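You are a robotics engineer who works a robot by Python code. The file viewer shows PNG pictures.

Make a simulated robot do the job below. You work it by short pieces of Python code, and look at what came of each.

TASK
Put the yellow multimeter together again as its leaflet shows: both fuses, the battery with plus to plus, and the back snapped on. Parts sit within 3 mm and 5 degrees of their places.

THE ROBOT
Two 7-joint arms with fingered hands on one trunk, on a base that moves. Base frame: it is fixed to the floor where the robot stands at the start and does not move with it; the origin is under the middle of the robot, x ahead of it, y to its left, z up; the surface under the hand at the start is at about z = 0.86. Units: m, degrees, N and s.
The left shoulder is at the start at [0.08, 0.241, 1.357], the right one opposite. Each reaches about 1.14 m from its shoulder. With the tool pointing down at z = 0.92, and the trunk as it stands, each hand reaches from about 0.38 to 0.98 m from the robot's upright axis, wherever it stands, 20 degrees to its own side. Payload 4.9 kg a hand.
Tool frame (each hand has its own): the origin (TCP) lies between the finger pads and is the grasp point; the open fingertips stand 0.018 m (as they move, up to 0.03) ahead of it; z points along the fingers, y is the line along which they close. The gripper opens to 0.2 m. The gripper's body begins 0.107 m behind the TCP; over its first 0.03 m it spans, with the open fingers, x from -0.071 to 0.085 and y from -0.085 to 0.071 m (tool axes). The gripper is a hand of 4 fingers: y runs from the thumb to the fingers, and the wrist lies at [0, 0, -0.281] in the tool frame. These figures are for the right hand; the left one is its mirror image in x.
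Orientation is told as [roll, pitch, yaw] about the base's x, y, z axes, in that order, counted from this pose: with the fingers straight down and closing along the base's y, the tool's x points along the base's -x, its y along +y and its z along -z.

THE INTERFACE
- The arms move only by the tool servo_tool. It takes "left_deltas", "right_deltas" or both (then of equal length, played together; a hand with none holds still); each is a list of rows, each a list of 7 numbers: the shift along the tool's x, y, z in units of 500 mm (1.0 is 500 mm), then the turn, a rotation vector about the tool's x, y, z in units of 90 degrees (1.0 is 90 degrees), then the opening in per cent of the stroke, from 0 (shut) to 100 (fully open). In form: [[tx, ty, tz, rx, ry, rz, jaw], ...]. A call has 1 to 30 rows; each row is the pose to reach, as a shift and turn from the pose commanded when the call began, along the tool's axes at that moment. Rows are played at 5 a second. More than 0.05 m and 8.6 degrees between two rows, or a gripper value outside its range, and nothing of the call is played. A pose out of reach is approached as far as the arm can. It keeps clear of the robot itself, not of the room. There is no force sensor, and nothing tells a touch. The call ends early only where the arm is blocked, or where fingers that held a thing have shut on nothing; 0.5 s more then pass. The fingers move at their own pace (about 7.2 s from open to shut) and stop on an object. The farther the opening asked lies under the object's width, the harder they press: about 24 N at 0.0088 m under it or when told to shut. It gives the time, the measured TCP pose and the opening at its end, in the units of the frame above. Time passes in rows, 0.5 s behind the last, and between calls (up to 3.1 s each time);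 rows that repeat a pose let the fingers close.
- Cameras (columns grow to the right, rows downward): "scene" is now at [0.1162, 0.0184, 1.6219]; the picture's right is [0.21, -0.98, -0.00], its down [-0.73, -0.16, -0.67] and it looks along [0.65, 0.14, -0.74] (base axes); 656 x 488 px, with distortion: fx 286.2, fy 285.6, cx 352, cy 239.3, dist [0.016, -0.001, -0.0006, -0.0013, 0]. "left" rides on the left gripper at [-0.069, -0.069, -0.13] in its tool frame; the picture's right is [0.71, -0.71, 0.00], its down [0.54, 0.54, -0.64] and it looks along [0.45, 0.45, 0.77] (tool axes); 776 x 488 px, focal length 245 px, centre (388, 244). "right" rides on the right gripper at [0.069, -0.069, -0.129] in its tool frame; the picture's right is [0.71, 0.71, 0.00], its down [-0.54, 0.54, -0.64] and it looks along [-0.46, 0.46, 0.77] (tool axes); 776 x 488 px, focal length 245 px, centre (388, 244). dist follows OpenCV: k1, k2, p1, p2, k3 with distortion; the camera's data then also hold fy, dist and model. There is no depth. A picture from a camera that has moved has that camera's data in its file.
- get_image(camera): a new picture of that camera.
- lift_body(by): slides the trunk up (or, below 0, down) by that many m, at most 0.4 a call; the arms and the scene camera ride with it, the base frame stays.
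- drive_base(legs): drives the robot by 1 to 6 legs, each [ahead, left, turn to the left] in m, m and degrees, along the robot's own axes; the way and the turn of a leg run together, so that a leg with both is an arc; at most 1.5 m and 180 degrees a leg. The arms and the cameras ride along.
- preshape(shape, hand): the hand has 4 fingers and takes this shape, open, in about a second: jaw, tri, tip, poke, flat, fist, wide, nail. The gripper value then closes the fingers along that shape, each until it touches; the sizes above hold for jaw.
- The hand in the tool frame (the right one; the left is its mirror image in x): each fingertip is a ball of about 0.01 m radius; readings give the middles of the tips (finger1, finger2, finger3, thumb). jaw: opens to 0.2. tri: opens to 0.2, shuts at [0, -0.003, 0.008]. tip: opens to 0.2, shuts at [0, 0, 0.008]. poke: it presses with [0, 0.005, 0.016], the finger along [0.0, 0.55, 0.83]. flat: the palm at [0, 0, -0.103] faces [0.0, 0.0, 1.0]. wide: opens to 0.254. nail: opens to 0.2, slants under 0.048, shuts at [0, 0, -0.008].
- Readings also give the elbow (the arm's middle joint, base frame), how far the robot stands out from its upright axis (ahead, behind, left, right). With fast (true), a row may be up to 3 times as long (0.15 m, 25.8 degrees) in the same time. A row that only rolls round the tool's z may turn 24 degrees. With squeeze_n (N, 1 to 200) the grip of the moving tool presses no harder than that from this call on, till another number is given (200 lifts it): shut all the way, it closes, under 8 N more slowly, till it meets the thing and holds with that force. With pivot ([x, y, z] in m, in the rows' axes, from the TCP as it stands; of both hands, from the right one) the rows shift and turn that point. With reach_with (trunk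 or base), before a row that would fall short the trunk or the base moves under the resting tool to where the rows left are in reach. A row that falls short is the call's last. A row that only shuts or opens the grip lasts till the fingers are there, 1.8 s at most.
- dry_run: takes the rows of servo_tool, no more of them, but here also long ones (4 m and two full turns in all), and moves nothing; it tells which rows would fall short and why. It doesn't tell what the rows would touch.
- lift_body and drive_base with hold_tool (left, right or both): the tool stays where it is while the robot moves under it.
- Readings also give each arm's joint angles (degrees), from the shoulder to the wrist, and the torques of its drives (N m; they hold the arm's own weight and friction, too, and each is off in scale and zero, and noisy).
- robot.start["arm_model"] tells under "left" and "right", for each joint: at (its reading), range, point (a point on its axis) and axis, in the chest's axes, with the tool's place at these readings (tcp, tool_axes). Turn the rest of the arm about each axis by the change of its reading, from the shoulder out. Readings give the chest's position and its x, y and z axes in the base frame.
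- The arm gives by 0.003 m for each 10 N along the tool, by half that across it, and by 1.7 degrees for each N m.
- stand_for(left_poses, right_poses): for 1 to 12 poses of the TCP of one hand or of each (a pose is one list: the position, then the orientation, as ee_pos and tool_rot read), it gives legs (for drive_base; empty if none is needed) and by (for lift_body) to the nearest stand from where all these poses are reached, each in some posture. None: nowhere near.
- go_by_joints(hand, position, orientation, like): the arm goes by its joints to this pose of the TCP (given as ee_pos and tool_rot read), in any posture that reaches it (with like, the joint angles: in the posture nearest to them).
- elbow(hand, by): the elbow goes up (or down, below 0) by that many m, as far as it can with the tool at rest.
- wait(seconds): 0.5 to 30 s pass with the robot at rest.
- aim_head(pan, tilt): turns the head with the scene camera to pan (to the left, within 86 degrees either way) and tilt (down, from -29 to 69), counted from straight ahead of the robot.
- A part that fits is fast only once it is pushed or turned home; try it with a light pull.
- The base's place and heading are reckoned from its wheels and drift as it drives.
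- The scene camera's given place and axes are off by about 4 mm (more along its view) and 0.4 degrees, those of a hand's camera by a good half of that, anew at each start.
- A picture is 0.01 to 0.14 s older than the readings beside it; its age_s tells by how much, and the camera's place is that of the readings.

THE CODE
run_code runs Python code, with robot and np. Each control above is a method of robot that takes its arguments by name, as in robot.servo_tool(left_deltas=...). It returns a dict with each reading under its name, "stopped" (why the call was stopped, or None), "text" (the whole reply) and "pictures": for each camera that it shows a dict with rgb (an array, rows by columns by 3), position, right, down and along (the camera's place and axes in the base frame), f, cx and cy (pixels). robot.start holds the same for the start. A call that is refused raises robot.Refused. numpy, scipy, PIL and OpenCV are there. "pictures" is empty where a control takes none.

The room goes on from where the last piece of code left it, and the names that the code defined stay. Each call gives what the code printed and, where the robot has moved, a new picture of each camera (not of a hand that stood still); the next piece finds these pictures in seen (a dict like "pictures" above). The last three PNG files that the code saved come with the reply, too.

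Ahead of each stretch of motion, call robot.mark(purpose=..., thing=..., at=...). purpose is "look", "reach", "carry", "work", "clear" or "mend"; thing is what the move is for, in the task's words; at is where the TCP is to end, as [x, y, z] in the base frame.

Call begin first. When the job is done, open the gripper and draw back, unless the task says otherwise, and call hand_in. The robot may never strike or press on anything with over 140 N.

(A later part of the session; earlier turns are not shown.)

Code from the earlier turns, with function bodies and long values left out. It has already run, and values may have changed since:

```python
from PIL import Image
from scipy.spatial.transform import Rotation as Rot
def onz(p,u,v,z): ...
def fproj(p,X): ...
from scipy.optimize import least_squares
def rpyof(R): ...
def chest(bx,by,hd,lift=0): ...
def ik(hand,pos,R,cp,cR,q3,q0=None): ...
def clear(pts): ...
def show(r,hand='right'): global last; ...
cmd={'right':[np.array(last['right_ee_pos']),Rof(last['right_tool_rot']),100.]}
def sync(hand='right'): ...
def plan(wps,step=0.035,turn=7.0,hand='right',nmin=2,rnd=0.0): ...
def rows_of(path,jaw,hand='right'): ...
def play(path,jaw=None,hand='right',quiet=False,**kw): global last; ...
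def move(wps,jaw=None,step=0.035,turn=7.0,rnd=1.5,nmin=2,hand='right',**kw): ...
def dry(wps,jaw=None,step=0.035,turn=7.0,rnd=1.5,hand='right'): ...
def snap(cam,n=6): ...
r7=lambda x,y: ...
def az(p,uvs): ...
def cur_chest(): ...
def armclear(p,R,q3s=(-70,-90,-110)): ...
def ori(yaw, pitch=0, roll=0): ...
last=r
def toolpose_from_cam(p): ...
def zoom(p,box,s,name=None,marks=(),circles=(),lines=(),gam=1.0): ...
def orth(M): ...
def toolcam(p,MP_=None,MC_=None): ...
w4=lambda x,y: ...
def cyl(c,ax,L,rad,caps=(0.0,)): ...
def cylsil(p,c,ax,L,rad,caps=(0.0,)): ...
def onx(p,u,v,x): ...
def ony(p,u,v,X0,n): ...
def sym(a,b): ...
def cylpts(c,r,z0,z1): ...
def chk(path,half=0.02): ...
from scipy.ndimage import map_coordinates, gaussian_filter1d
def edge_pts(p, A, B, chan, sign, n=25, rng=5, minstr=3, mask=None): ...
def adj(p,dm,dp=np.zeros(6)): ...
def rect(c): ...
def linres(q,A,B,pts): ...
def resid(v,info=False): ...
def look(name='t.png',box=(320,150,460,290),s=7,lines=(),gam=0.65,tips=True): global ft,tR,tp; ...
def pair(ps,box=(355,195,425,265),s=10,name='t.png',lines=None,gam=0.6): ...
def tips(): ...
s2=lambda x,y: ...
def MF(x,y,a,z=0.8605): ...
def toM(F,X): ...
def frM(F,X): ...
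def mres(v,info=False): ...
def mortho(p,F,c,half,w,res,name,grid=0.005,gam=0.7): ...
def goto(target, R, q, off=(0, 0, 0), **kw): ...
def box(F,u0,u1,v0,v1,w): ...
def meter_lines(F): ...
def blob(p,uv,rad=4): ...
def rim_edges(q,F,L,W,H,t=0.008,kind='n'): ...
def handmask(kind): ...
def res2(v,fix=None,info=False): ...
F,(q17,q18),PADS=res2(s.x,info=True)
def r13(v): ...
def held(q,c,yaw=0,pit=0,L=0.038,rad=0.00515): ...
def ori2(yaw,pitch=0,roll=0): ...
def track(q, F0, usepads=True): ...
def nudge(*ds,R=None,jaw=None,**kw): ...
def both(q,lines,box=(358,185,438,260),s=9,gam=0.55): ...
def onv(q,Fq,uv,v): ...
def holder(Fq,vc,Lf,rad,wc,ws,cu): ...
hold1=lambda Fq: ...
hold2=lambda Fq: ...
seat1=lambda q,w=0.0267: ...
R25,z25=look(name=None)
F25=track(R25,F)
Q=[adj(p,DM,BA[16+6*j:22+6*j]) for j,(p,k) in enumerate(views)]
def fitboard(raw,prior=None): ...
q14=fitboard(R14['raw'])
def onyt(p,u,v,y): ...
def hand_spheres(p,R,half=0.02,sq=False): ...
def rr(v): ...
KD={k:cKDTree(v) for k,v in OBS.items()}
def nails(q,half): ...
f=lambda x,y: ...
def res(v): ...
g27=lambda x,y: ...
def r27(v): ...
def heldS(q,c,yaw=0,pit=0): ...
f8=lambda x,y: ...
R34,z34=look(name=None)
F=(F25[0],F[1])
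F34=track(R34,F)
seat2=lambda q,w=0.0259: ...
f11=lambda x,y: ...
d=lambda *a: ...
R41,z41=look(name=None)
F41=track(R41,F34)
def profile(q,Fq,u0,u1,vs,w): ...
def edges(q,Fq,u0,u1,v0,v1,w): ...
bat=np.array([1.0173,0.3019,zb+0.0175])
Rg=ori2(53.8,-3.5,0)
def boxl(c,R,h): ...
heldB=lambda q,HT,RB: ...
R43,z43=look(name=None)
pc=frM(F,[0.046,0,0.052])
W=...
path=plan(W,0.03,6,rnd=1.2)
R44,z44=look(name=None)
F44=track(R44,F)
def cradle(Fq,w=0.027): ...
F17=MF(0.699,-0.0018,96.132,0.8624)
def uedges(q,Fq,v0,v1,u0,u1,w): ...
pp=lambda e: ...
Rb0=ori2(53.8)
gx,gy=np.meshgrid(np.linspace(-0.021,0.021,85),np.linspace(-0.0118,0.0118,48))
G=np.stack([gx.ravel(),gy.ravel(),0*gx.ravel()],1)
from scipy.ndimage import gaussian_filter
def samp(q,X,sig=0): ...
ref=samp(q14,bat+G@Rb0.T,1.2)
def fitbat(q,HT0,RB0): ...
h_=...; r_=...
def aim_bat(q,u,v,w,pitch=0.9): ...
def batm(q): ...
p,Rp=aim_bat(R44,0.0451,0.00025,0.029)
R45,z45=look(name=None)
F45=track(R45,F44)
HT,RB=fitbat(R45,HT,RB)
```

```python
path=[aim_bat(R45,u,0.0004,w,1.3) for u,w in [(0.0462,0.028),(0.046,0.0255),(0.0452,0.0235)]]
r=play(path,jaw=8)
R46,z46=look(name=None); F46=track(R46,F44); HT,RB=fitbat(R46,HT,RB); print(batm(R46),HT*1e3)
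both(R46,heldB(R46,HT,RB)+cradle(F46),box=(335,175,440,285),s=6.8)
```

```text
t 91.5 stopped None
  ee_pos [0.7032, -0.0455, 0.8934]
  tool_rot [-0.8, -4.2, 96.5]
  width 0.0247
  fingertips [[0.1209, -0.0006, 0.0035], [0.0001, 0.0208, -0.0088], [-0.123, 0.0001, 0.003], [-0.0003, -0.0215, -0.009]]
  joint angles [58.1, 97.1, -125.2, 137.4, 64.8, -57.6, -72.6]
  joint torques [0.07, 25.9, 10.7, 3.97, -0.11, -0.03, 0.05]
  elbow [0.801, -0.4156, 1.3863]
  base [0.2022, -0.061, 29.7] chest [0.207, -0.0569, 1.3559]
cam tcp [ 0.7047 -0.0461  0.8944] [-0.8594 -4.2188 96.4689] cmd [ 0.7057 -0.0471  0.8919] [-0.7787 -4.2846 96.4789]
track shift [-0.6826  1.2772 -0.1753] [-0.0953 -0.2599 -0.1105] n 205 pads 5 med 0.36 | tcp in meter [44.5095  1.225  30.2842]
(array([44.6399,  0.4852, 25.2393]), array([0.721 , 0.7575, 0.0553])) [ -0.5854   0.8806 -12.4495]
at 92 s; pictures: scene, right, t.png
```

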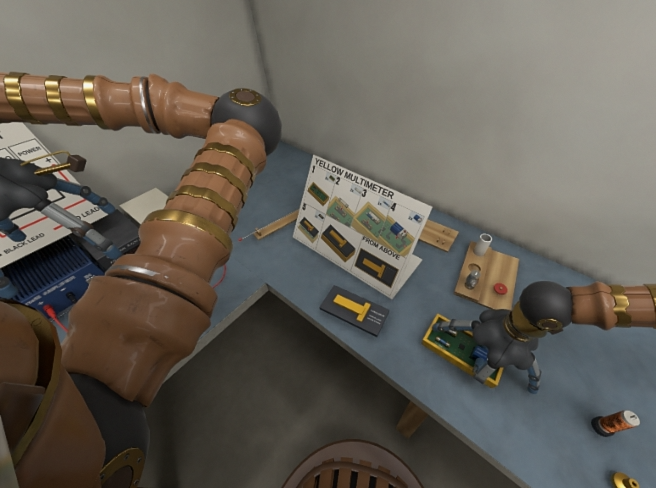

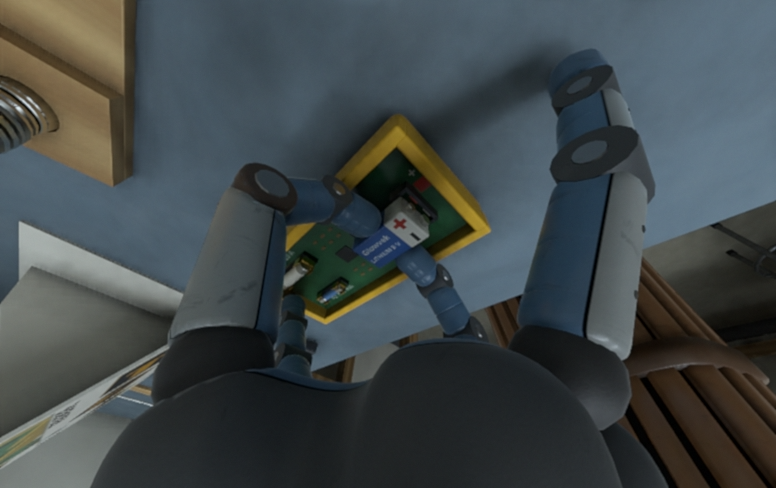

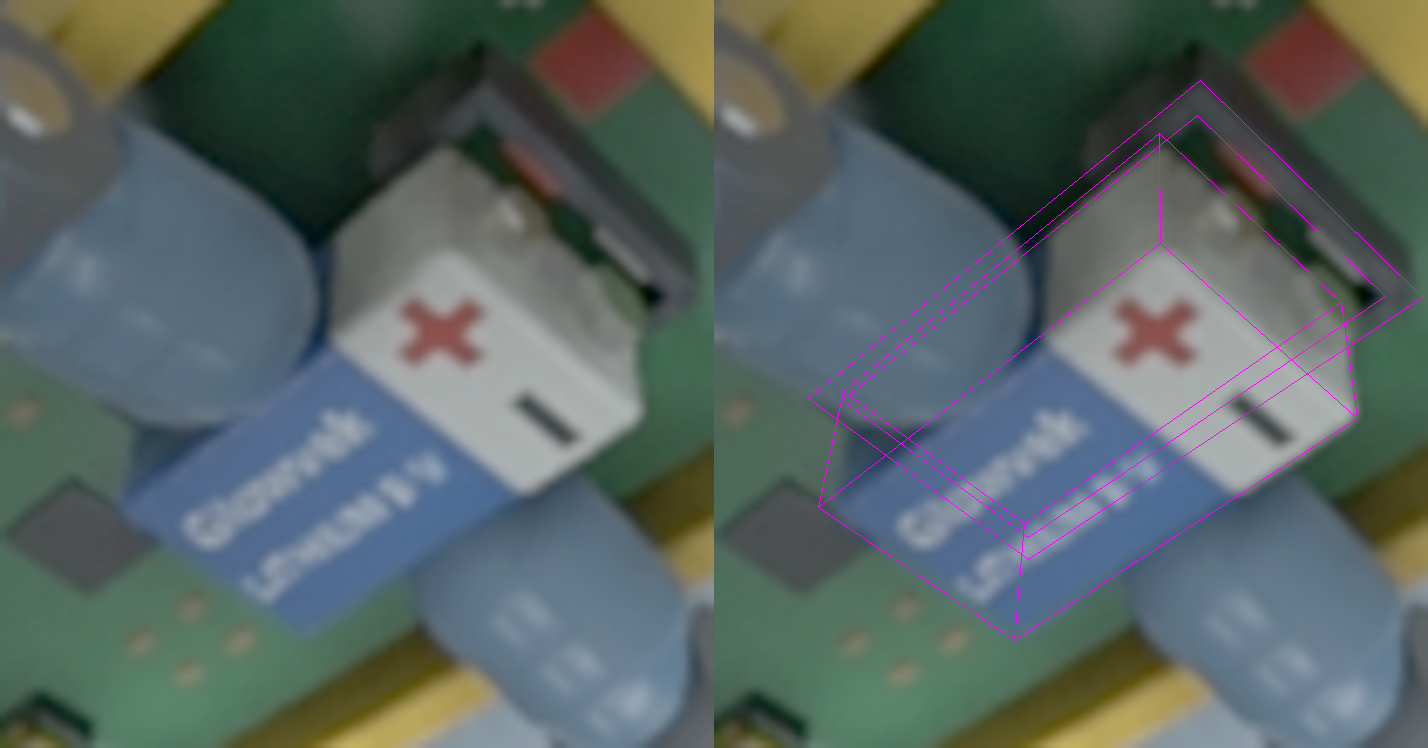

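```python
robot.mark(purpose='work',thing='battery',at=frM(F,[0.045,0,0.027]).tolist())
r=nudge((-0.3,-0.2,-1.5),(-0.3,-0.2,-3.5))
R47,z47=look(name=None); F47=track(R47,F44); HT,RB=fitbat(R47,HT,RB); print(batm(R47),HT*1e3)
both(R47,heldB(R47,HT,RB)+cradle(F47),box=(335,175,440,285),s=6.8)
```

```text
t 92.2 stopped None
  ee_pos [0.7043, -0.0466, 0.8917]
  tool_rot [-0.8, -4.8, 96.5]
  width 0.0251
  fingertips [[0.1209, -0.0006, 0.0035], [0.0004, 0.0207, -0.0087], [-0.123, 0.0001, 0.003], [-0.0003, -0.0215, -0.009]]
  joint angles [58.4, 96.8, -125.4, 137.4, 64.3, -57.1, -72.7]
  joint torques [-1.06, 24.44, 9.74, 3.83, 0.1, -0.18, 0.01]
  elbow [0.8016, -0.4182, 1.3877]
  base [0.2022, -0.0611, 29.7] chest [0.2071, -0.058, 1.3552]
cam tcp [ 0.7046 -0.0463  0.8927] [-0.7956 -4.8796 96.5664] cmd [ 0.7054 -0.0468  0.8884] [-0.7787 -4.2846 96.4789]
track shift [-0.3644  0.8123  0.3278] [-0.0079 -0.2503  0.0367] n 203 pads 6 med 0.37 | tcp in meter [44.1697  0.6752 28.1414]
(array([44.7244, -0.0627, 23.7797]), array([ 0.1084, -0.7064,  0.2842])) [ -0.7893   0.7022 -13.1215]
at 92 s; pictures: scene, t.png
```

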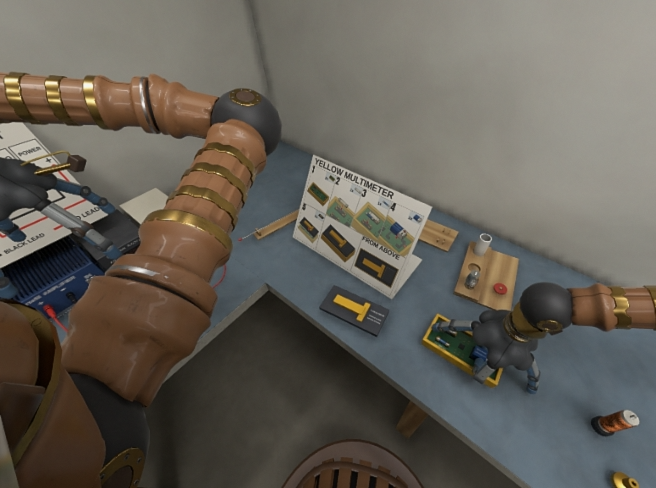

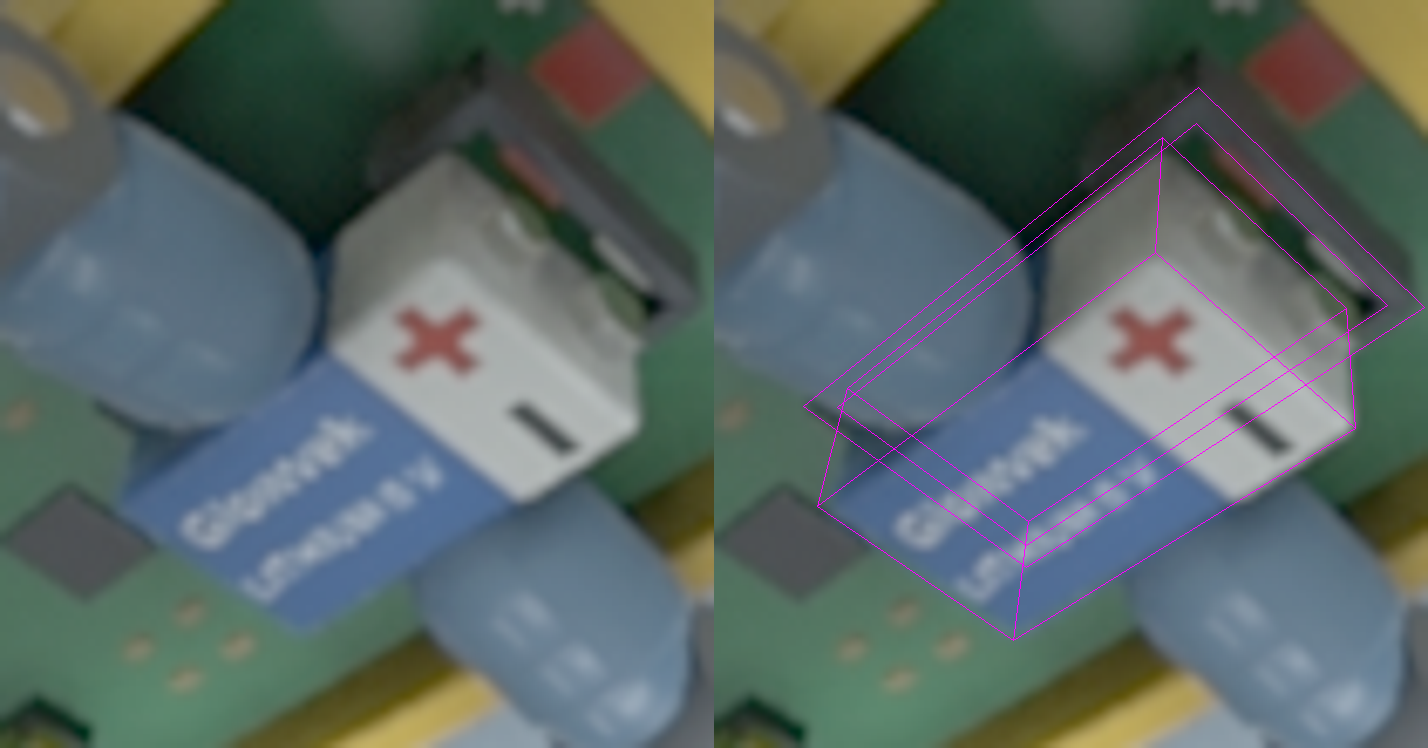

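```python
r=nudge((0.5,0,2.5),(0.5,0,2.5),(1,0,10),(2,0,20),(2,0,20),(2,0,15),(2,0,11),(2,0,8),(2,0,5),jaw=[8,16.5,16.5,16.5,0,0,0,0,0],R=cmd['right'][1],squeeze_n=8)
R48,z48=look(name=None); F48=track(R48,F44)
seatB=lambda q,w=0.036:boxl(frM(q['F'],[0.0449,0.0002,w]),q['F'][1]@np.diag([1,-1,-1.]),(0.02265,0.01325,0.0175))
both(R48,seatB(R48)+cradle(F48),box=(335,165,440,275),s=6.8)
```

```text
t 96.5 stopped None
  ee_pos [0.7047, -0.0477, 0.8993]
  tool_rot [-0.8, -4.1, 96.5]
  width 0.0
  fingertips [[0.1252, 0.0002, 0.0018], [0.0003, 0.007, -0.0079], [-0.1251, 0.0002, 0.0022], [-0.0002, -0.007, -0.0091]]
  joint angles [58.4, 97.5, -124.7, 137.7, 65.5, -57.7, -73.0]
  joint torques [-0.77, 23.29, 8.4, 1.92, -0.12, 0.28, 0.0]
  elbow [0.8004, -0.4143, 1.3904]
  base [0.2022, -0.0611, 29.7] chest [0.2059, -0.058, 1.3555]
cam tcp [ 0.704  -0.0477  0.8977] [-0.8435 -4.1955 96.5319] cmd [ 0.7057 -0.0488  0.8934] [-0.7787 -4.2846 96.4789]
track shift [-1.1813  0.6834 -1.9693] [-0.1121 -0.1847 -0.0708] n 203 pads 4 med 0.27 | tcp in meter [45.5427  0.8693 35.3599]
at 96 s; pictures: scene, right, t.png
```

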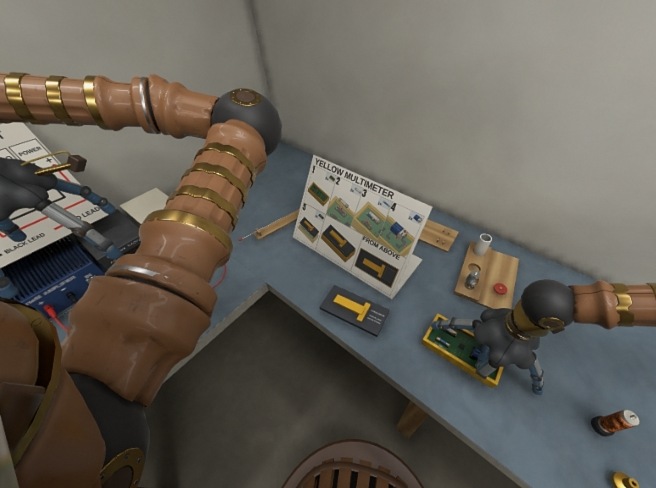

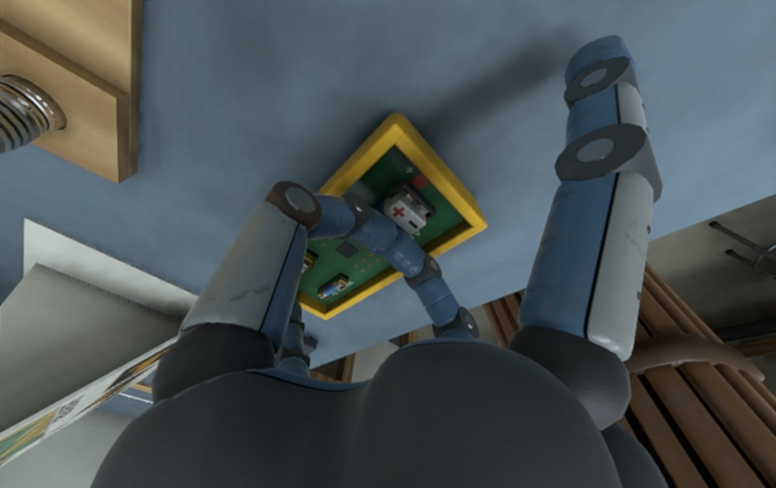

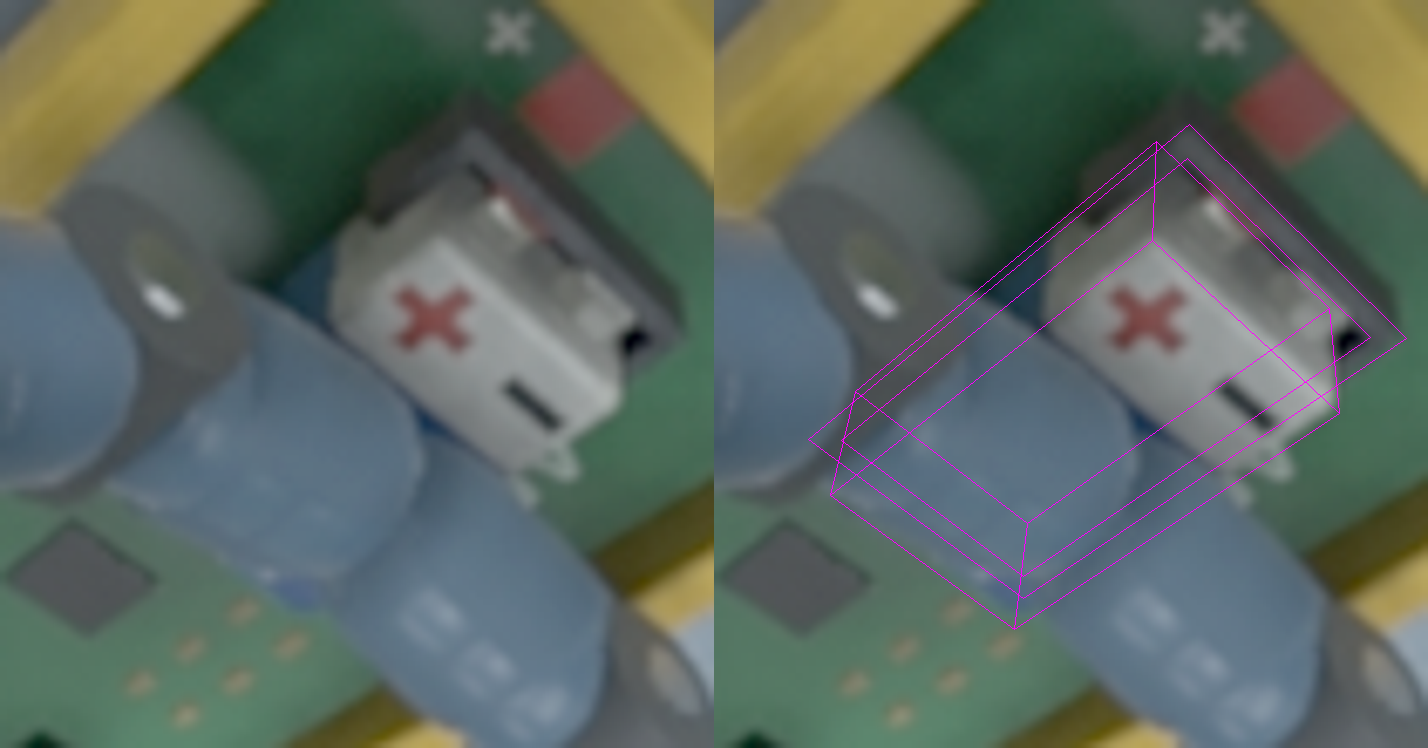

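```python
r=nudge((0,0,-2),(0,0,-4.5))
R49,z49=look(name=None); F49=track(R49,F44)
print('plus',toM(F48,onz(R48,*(335+433/6.8-.5,165+320/6.8-.5),F48[0][2]+0.036))*1e3)
r=nudge((0,0,5),(0,0,11),(0,0,11),(-1,0,6),(-1,0,1.5),(-1,0,1.5),(-1,0,3),(-1,0,5),jaw=[0,0,16.5,16.5,16.5,8,8,8],squeeze_n=4)
R50,z50=look(name=None); F50=track(R50,F44); HT,RB=fitbat(R50,R50['tR'].T@(frM(F50,[0.0449,0.0002,0.0355])-R50['tp']),R50['tR'].T@F50[1]@np.diag([1,-1,-1.])); print(batm(R50),HT*1e3)
both(R50,seatB(R50)+cradle(F50),box=(335,165,440,275),s=6.8)
```

```text
t 97.4 stopped None
  ee_pos [0.7046, -0.0467, 0.8984]
  tool_rot [-0.8, -4.1, 96.5]
  width 0.0
  fingertips [[0.1161, 0.0001, 0.0066], [0.0001, 0.007, -0.0099], [-0.1181, 0.0003, 0.0059], [0.0, -0.0068, -0.01]]
  joint angles [58.4, 97.5, -124.8, 137.5, 65.6, -57.6, -73.2]
  joint torques [-0.4, 21.4, 4.47, 0.44, -0.32, -0.06, 0.0]
  elbow [0.7973, -0.4151, 1.3894]
  base [0.2022, -0.061, 29.7] chest [0.2052, -0.0582, 1.3558]
cam tcp [ 0.7045 -0.0485  0.8982] [-0.7933 -4.1812 96.5644] cmd [ 0.7057 -0.0488  0.8889] [-0.7787 -4.2846 96.4789]
track shift [-1.0549 -0.2257 -0.6411] [-0.1261 -0.1782 -0.0604] n 201 pads 4 med 0.31 | tcp in meter [45.4671  1.1852 34.5583]
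plus [61.2139  7.3585 35.8165]
t 100.7 stopped None
  ee_pos [0.7053, -0.0475, 0.8939]
  tool_rot [-0.8, -4.1, 96.5]
  width 0.0221
  fingertips [[0.1294, 0.0005, -0.0011], [0.0001, 0.0208, -0.0078], [-0.1294, -0.0004, -0.0004], [0.0003, -0.0215, -0.008]]
  joint angles [58.3, 96.9, -125.2, 137.5, 64.7, -57.8, -72.7]
  joint torques [0.08, 25.86, 11.9, 4.92, -0.3, 0.39, 0.01]
  elbow [0.7992, -0.4138, 1.3869]
  base [0.2022, -0.0611, 29.7] chest [0.2067, -0.0572, 1.355]
cam tcp [ 0.7046 -0.0475  0.8933] [-0.851  -4.2187 96.4201] cmd [ 0.7055 -0.0478  0.8939] [-0.7787 -4.2846 96.4789]
track shift [-0.9097  0.9689 -0.5181] [-0.0751 -0.2892 -0.1186] n 203 pads 6 med 0.3 | tcp in meter [45.6306  1.188  29.5475]
(array([44.1366, -0.3611, 16.3157]), array([-0.1141,  0.8514,  0.0017])) [-1.5579  1.4849 -4.1695]
at 101 s; pictures: scene, right, t.png
```

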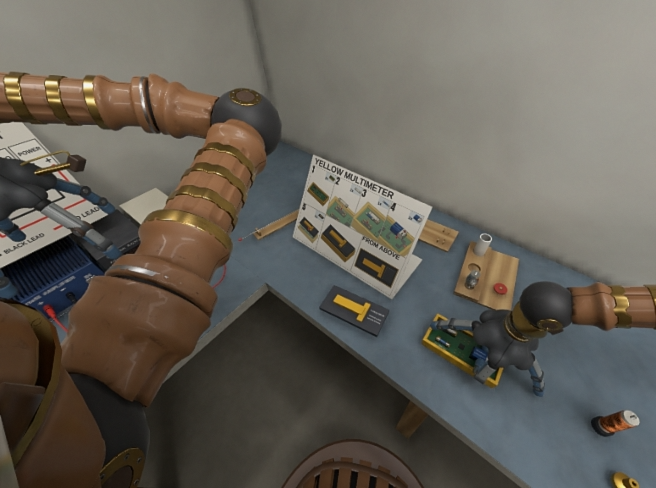

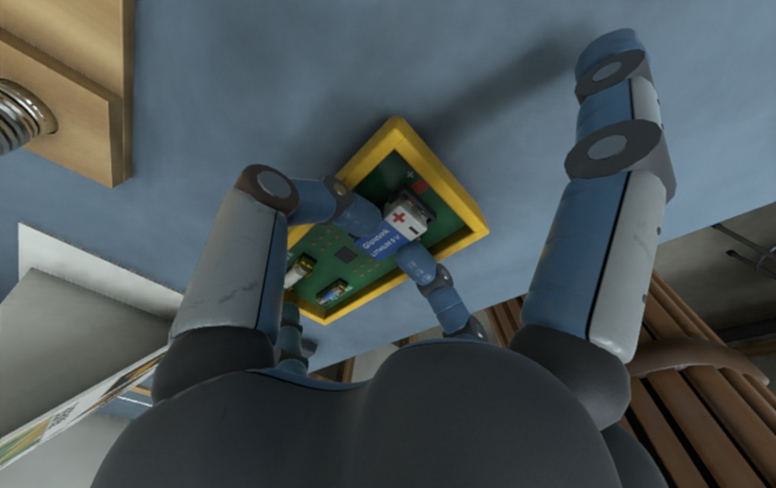

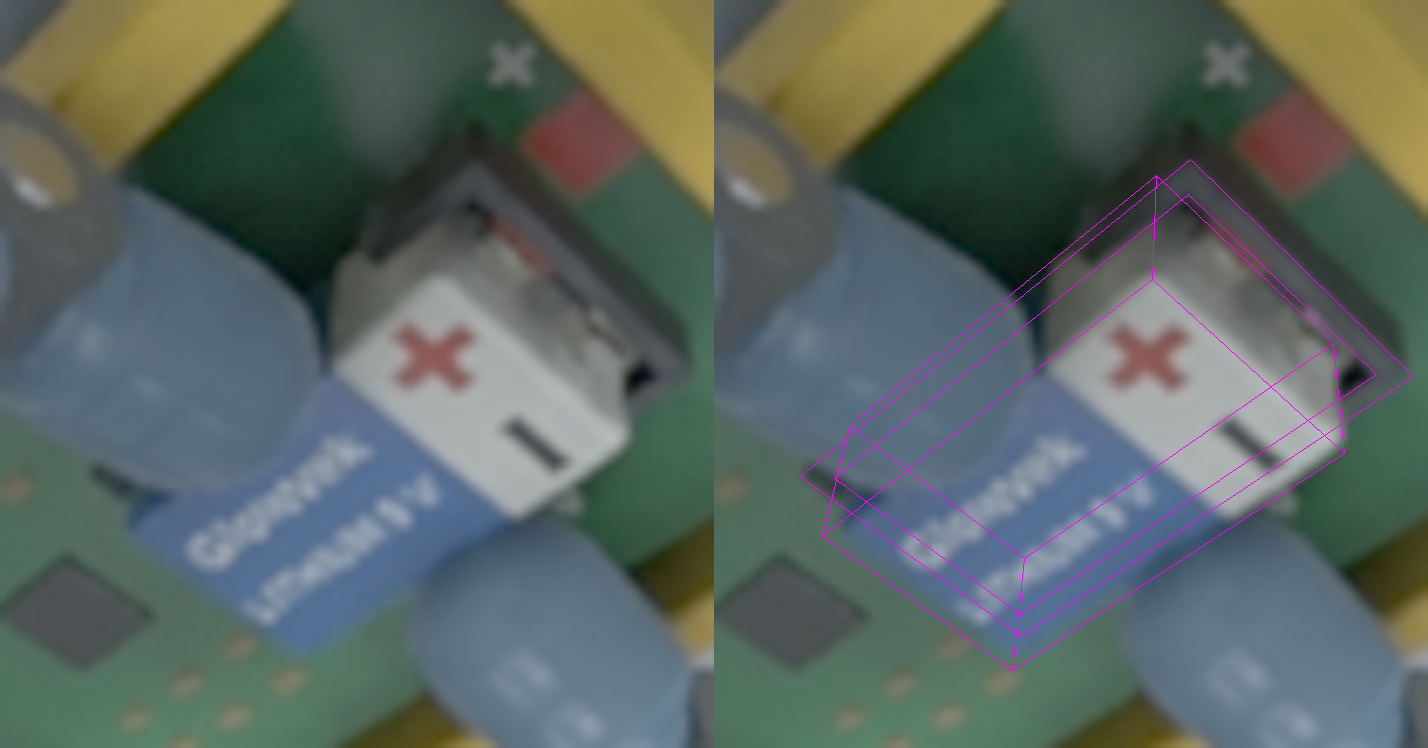

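```python
for n,q in [('44',R44),('47',R47),('50',R50)]:
    print(n,'F2',pp(edges(q,q['F'],-0.056,-0.049,-0.026,-0.006,0.0265)),'F1',pp(edges(q,q['F'],-0.054,-0.046,0.01,0.034,0.0285)))
k25=zoom(R25,(290,265,400,365),9,'a.png',gam=0.6)
k2=zoom(Q[0],(555,0,665,155),7,'b.png',gam=0.6)
SS=snap('scene',1); ks=zoom(SS,(310,275,400,345),11,'c.png',gam=0.6)
```

```text
44 F2 ([(-22.0, 45), (-17.8, 58), (-15.7, 66), (-10.3, 55)], -0.577) F1 ([(13.3, 170), (24.65, 141), (28.0, 29), (31.55, 36)], -0.333)
47 F2 ([(-25.7, 36), (-23.2, 39), (-18.4, 55), (-12.0, 15), (-9.75, 52)], -0.678) F1 ([(13.15, 173), (24.65, 130), (26.7, 37)], -0.389)
50 F2 ([(-25.7, 23), (-23.6, 49), (-21.25, 35), (-18.0, 56), (-11.9, 24), (-9.8, 60)], -0.669) F1 ([(13.2, 164), (20.55, 31), (21.95, 34), (24.45, 126), (26.4, 31)], -0.385)
at 101 s; pictures: a.png, b.png, c.png
```

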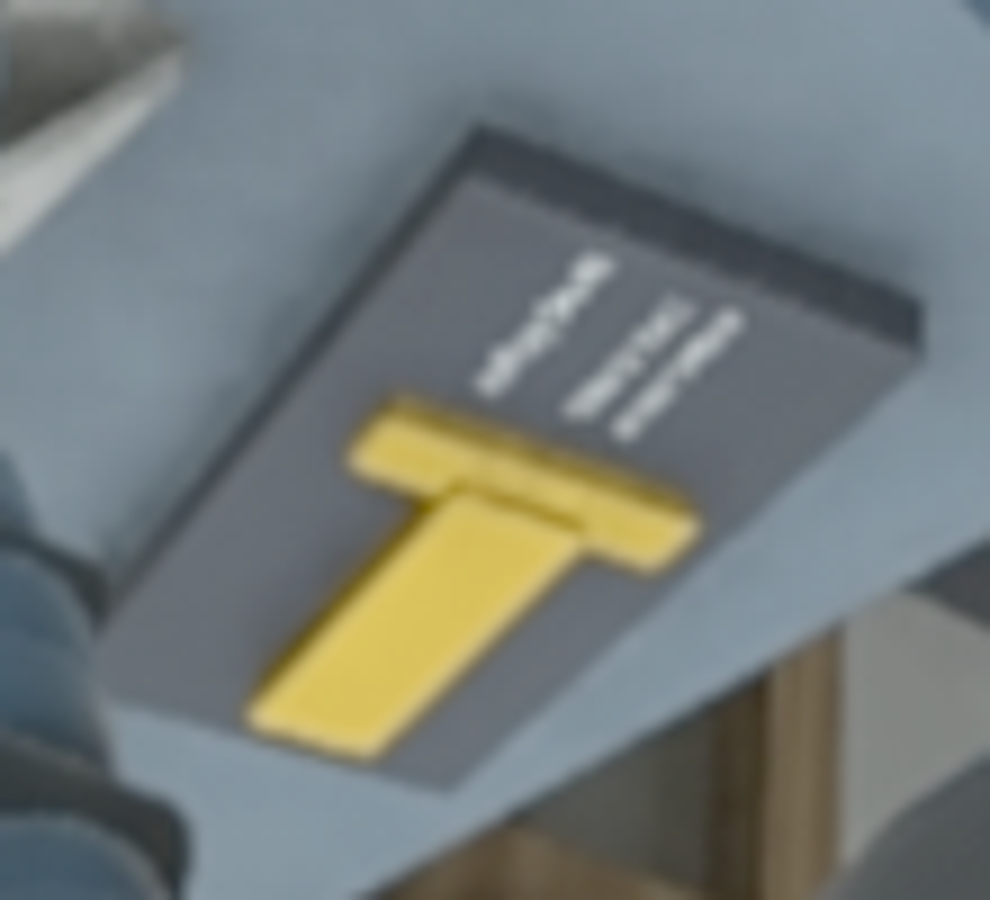

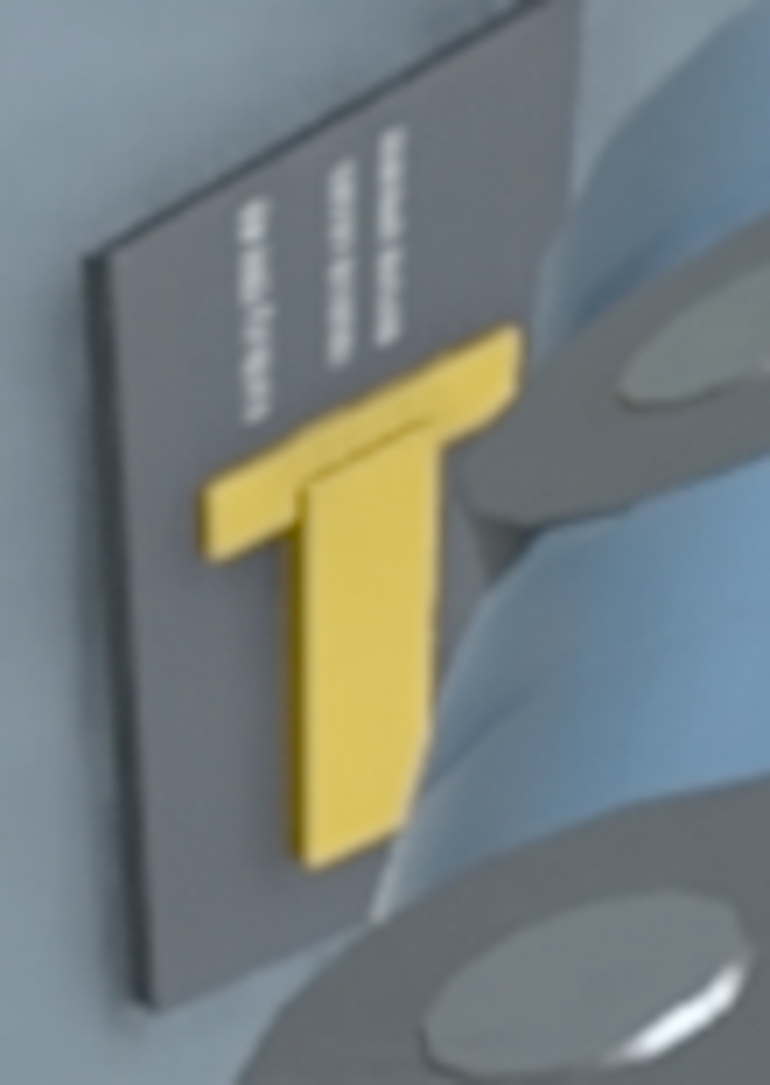

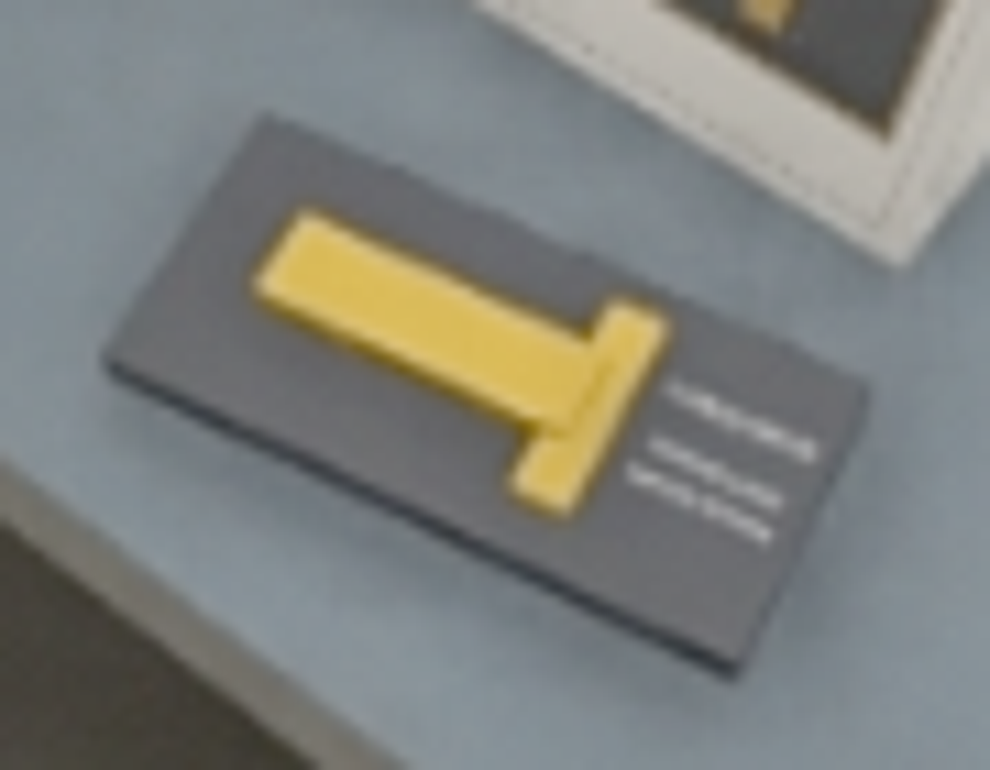

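```python
import inspect
S2=snap('scene',8); Image.fromarray(S2['rgb']).resize((1312,976),Image.BICUBIC).save('s.png')
qq,zz=look('r.png',(0,0,776,488),1.7)
print(KD.keys())
```

```text
cam tcp [ 0.7046 -0.0475  0.8933] [-0.851  -4.2187 96.4201] cmd [ 0.7055 -0.0478  0.8939] [-0.7787 -4.2846 96.4789]
dict_keys(['face', 'strut', 'mount', 'tube', 'plug', 'wall'])
at 101 s; pictures: s.png, r.png
```

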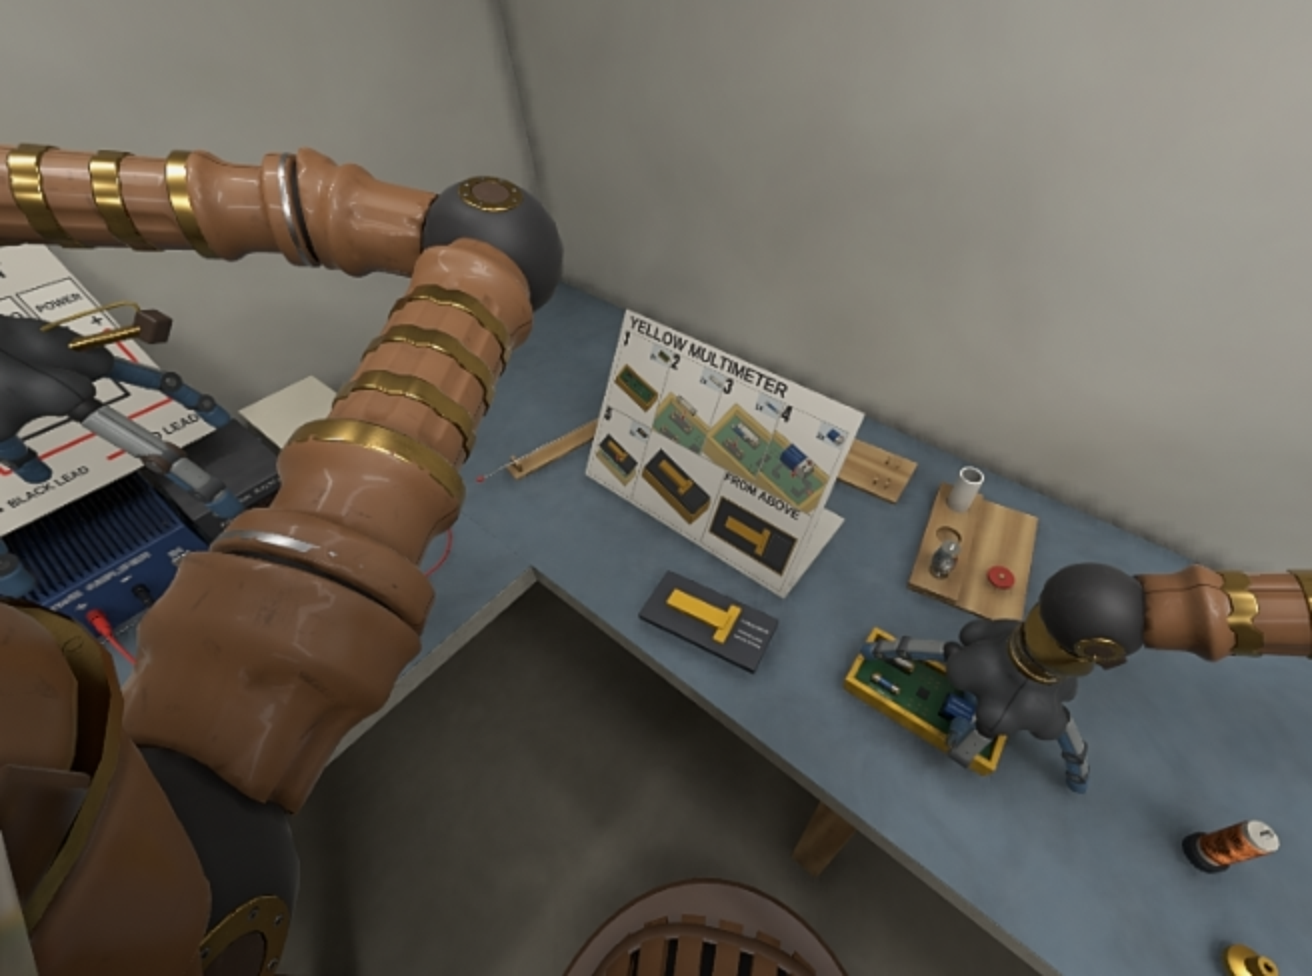

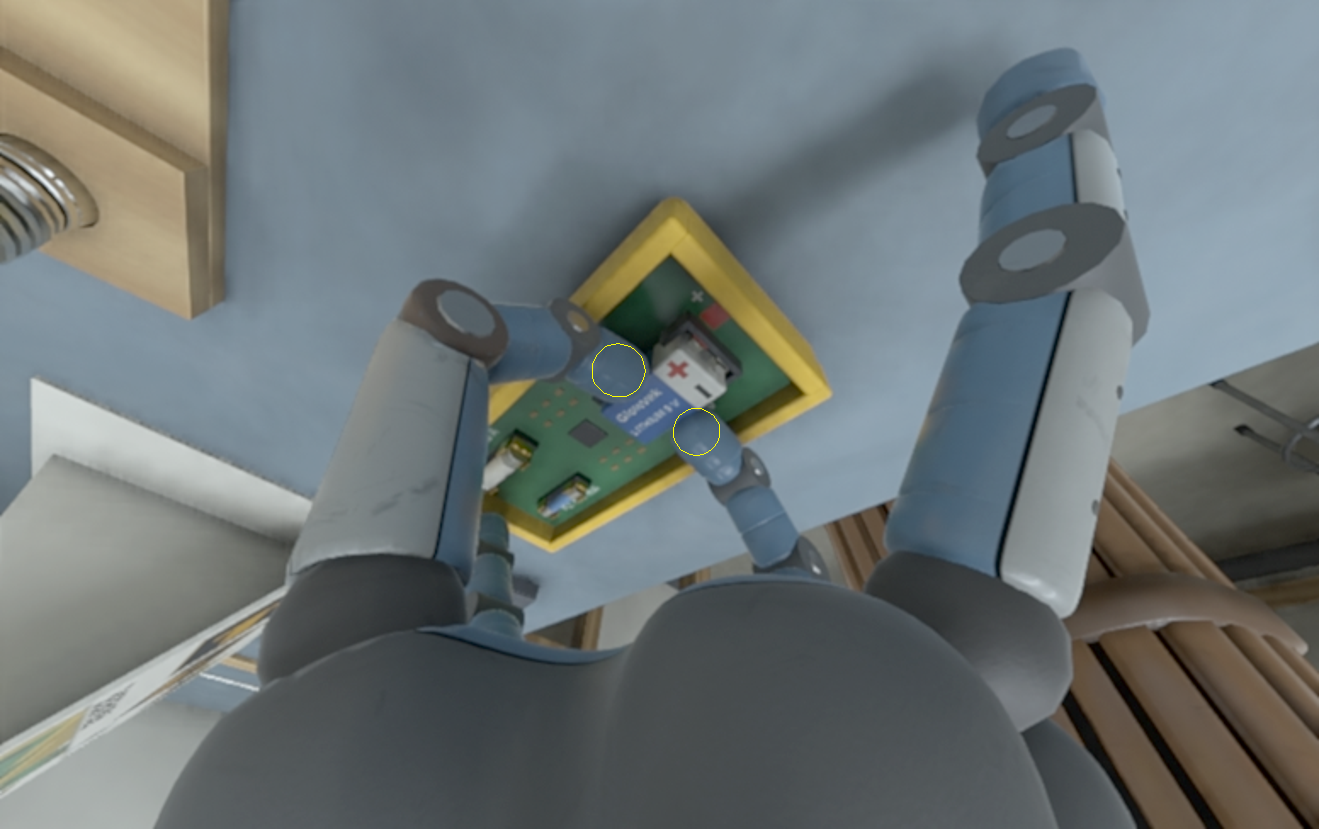

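```python
def mkF(x,y,yaw,z=0.861):
    a=np.radians(yaw-180) # u = -(cos yaw, sin yaw)
    return (np.array([x,y,z]),Rot.from_euler('z',a).as_matrix())
print(mkF(0,0,96.2)[1])
def bpts(v):
    x,y,yaw,L,W,H,s0,s1,sw,sh,c1,cw,ch=v
    return dict(FR=[L/2,W/2,H],NR=[L/2,-W/2,H],NL=[-L/2,-W/2,H],FL=[-L/2,W/2,H],sFR=[s1,sw,H+sh],sNR=[s1,-sw,H+sh],sNL=[s0,-sw,H+sh],sFL=[s0,sw,H+sh],cFR=[c1,cw,H+ch],cNR=[c1,-cw,H+ch],cNL=[s1,-cw,H+ch],cFL=[s1,cw,H+ch])
OB=[(R25,k25,{'FR':(470,180),'NR':(924,360),'NL':(452,795),'sFR':(458,487),'sNR':(590,535),'sNL':(375,760),'sFL':(245,718),'cFR':(397,410),'cNR':(702,522),'cNL':(655,575),'cFL':(347,457)}),
(Q[0],k2,{'FR':(108,258),'FL':(160,1012),'sFR':(305,487),'sFL':(310,870),'cFR':(203,490),'cFL':(212,565)}),
(SS,ks,{'FL':(266,110),'FR':(872,387),'NR':(738,665),'NL':(102,355)})]
def res(v):
    B=mkF(*v[:3]); P_=bpts(v[:13]); r=[]
    for i,(p,k,o) in enumerate(OB):
        for n,uv in o.items(): r.append(fproj(p,frM(B,P_[n]))[0]-np.array(k(*uv))+v[13+2*i:15+2*i])
    return np.r_[np.concatenate(r)/0.4,v[13:]/0.8]
v0=np.r_[0.6,0.28,104,0.186,0.088,0.009,-0.065,0.022,0.013,0.007,0.036,0.03,0.004,np.zeros(6)]
s=least_squares(res,v0,x_scale='jac',loss='soft_l1'); print(s.x.round(4)); print((s.fun*0.4).round(1)); vb=s.x[:13]
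def back_lines(B,v):
    x,y,yaw,L,W,H,s0,s1,sw,sh,c1,cw,ch=v
    return box(B,-L/2,L/2,-W/2,W/2,0)+box(B,-L/2,L/2,-W/2,W/2,H)+box(B,s0,s1,-sw,sw,H+sh)+box(B,s1,c1,-cw,cw,H+ch)
B=mkF(*vb[:3])
for n,p in (('a',R25),('b',Q[0]),('c',S2)):
    uv=fproj(p,np.concatenate(back_lines(B,vb))); bx=tuple(int(t) for t in np.r_[uv.min(0)-10,uv.max(0)+10]); sc=min(750/(bx[2]-bx[0]),900/(bx[3]-bx[1]))
    zoom(p,bx,sc,'/tmp/t1.png'); zoom(p,bx,sc,'/tmp/t2.png',lines=back_lines(B,vb))
    globals()['im_'+n]=np.hstack([np.array(Image.open('/tmp/t1.png')),np.array(Image.open('/tmp/t2.png'))])
for n in 'abc': Image.fromarray(globals()['im_'+n]).save(n+'.png')
```

```text
[[ 0.108   0.9942  0.    ]
 [-0.9942  0.108  -0.    ]
 [-0.      0.      1.    ]]
[  0.5974   0.2849 104.4179   0.1837   0.0852   0.013   -0.0649   0.0258
   0.012    0.0097   0.0392   0.0305   0.0082  -0.5645   0.2103   0.4684
   0.2731   1.7838   0.6443]
[-0.2 -0.   0.1 -0.3  0.3  0.  -0.5  1.  -1.4  0.2 -1.  -1.2  0.9 -0.1
 -0.8  0.8  0.4  0.4  1.6 -1.7  1.1 -0.1  0.3 -0.   0.1  0.1 -0.2  1.8
 -0.3  0.2  0.5 -0.6 -0.4 -2.6 -0.1  0.2 -0.  -0.2 -0.1 -0.1 -0.  -0.
 -0.3  0.1  0.2  0.1  0.9  0.3]
at 101 s; pictures: a.png, b.png, c.png
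```

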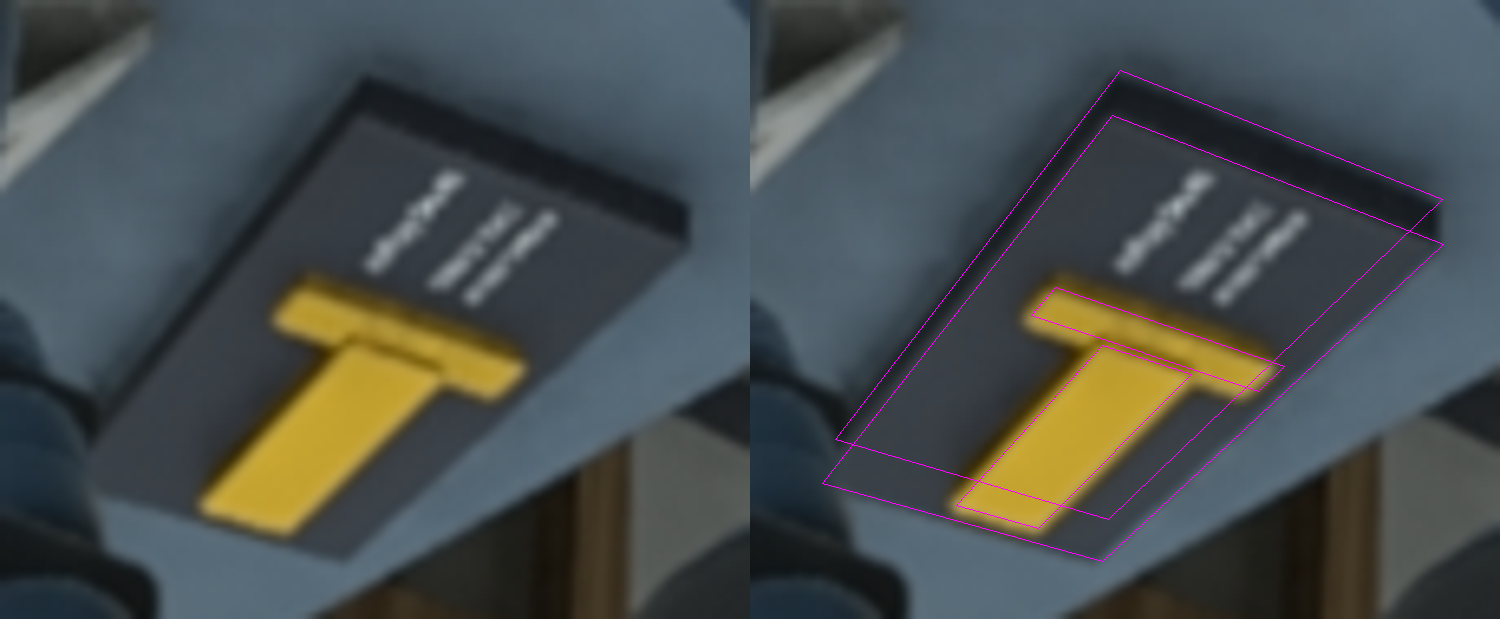

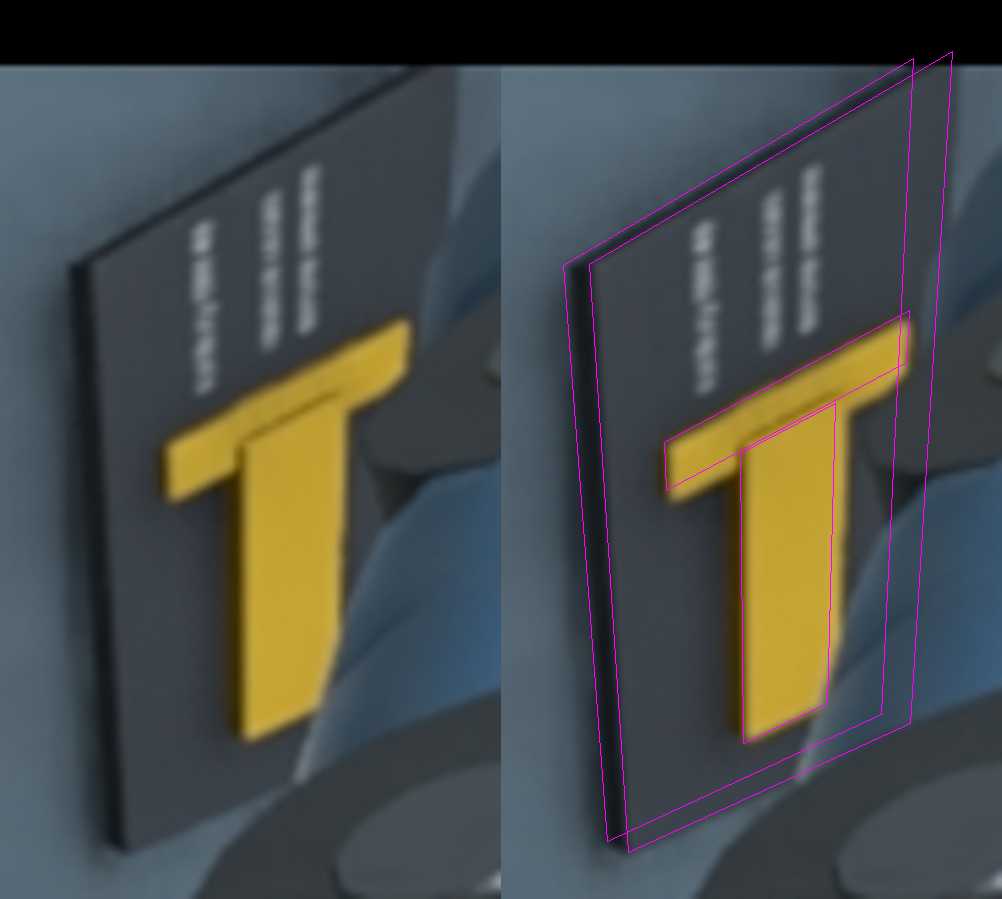

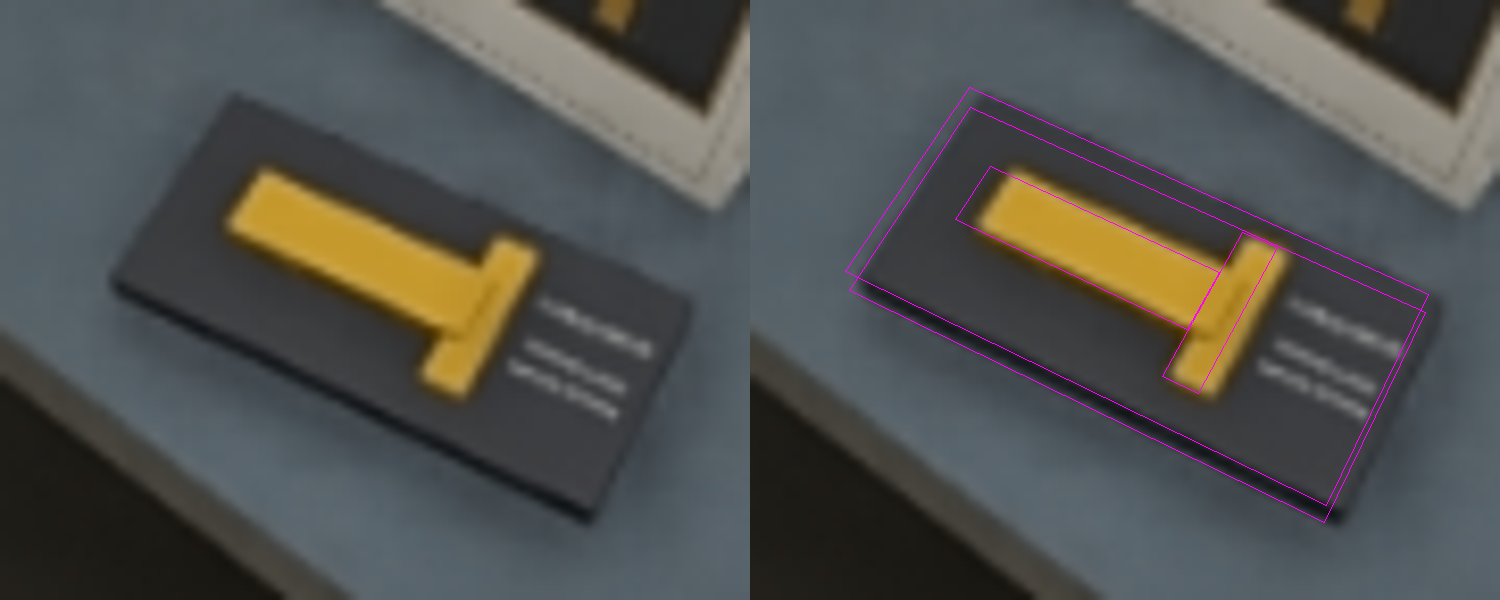

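```python
Rb=ori2(104.4); G=frM(B,[-0.002,0,0.012+0.0035]); print(G)
p0=cmd['right'][0].copy()
W_=[(p0+[0,0,0.06],ori2(97)),(G+[0,0,0.075],Rb),(G+[0,0,0.035],Rb),(G,Rb)]
path=plan(W_,0.035,7,rnd=1.0); SQ=True
print(len(path),chk(path,0.028)); armclear(G,Rb,(last['right_joint angles'][2],)); print(last['right_joint angles'])
r=robot.dry_run(right_deltas=rows_of(path,19,'right')); print(r['text'])
print({k:last[k] for k in last if k.startswith('left') and 'finger' not in k})
```

```text
[0.5969 0.2868 0.8765]
15 {'face': (0.0449, 14), 'strut': (0.047, 14), 'mount': (0.2682, 14), 'tube': (0.2648, 3), 'plug': (0.1249, 3), 'wall': (0.3731, 0)}
[   3.   99. -125.  105.   90.  -54.  -66.] 0.0 elbow [ 0.77 -0.    1.4 ] axis clearance 0.234
[58.3, 96.9, -125.2, 137.5, 64.7, -57.8, -72.7]
every row is in reach
right fingertips at the last pose, as now bent (base frame): [[0.628, 0.162, 0.878], [0.575, 0.282, 0.885], [0.564, 0.412, 0.877], [0.616, 0.292, 0.885]]
{'left_ee_pos': [0.1985, 0.6937, 1.1935], 'left_tool_rot': [0.0, 0.1, 29.7], 'left_width': 0.1999, 'left_shape': 'jaw', 'left_joint angles': [0.5, 94.1, 76.3, 117.1, -99.9, -100.3, -29.0], 'left_joint torques': [1.26, 26.35, -14.5, -1.94, -0.05, 0.09, 0.04], 'left_elbow': [0.5188, 0.4479, 1.3964]}
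at 101 s; pictures: scene
```

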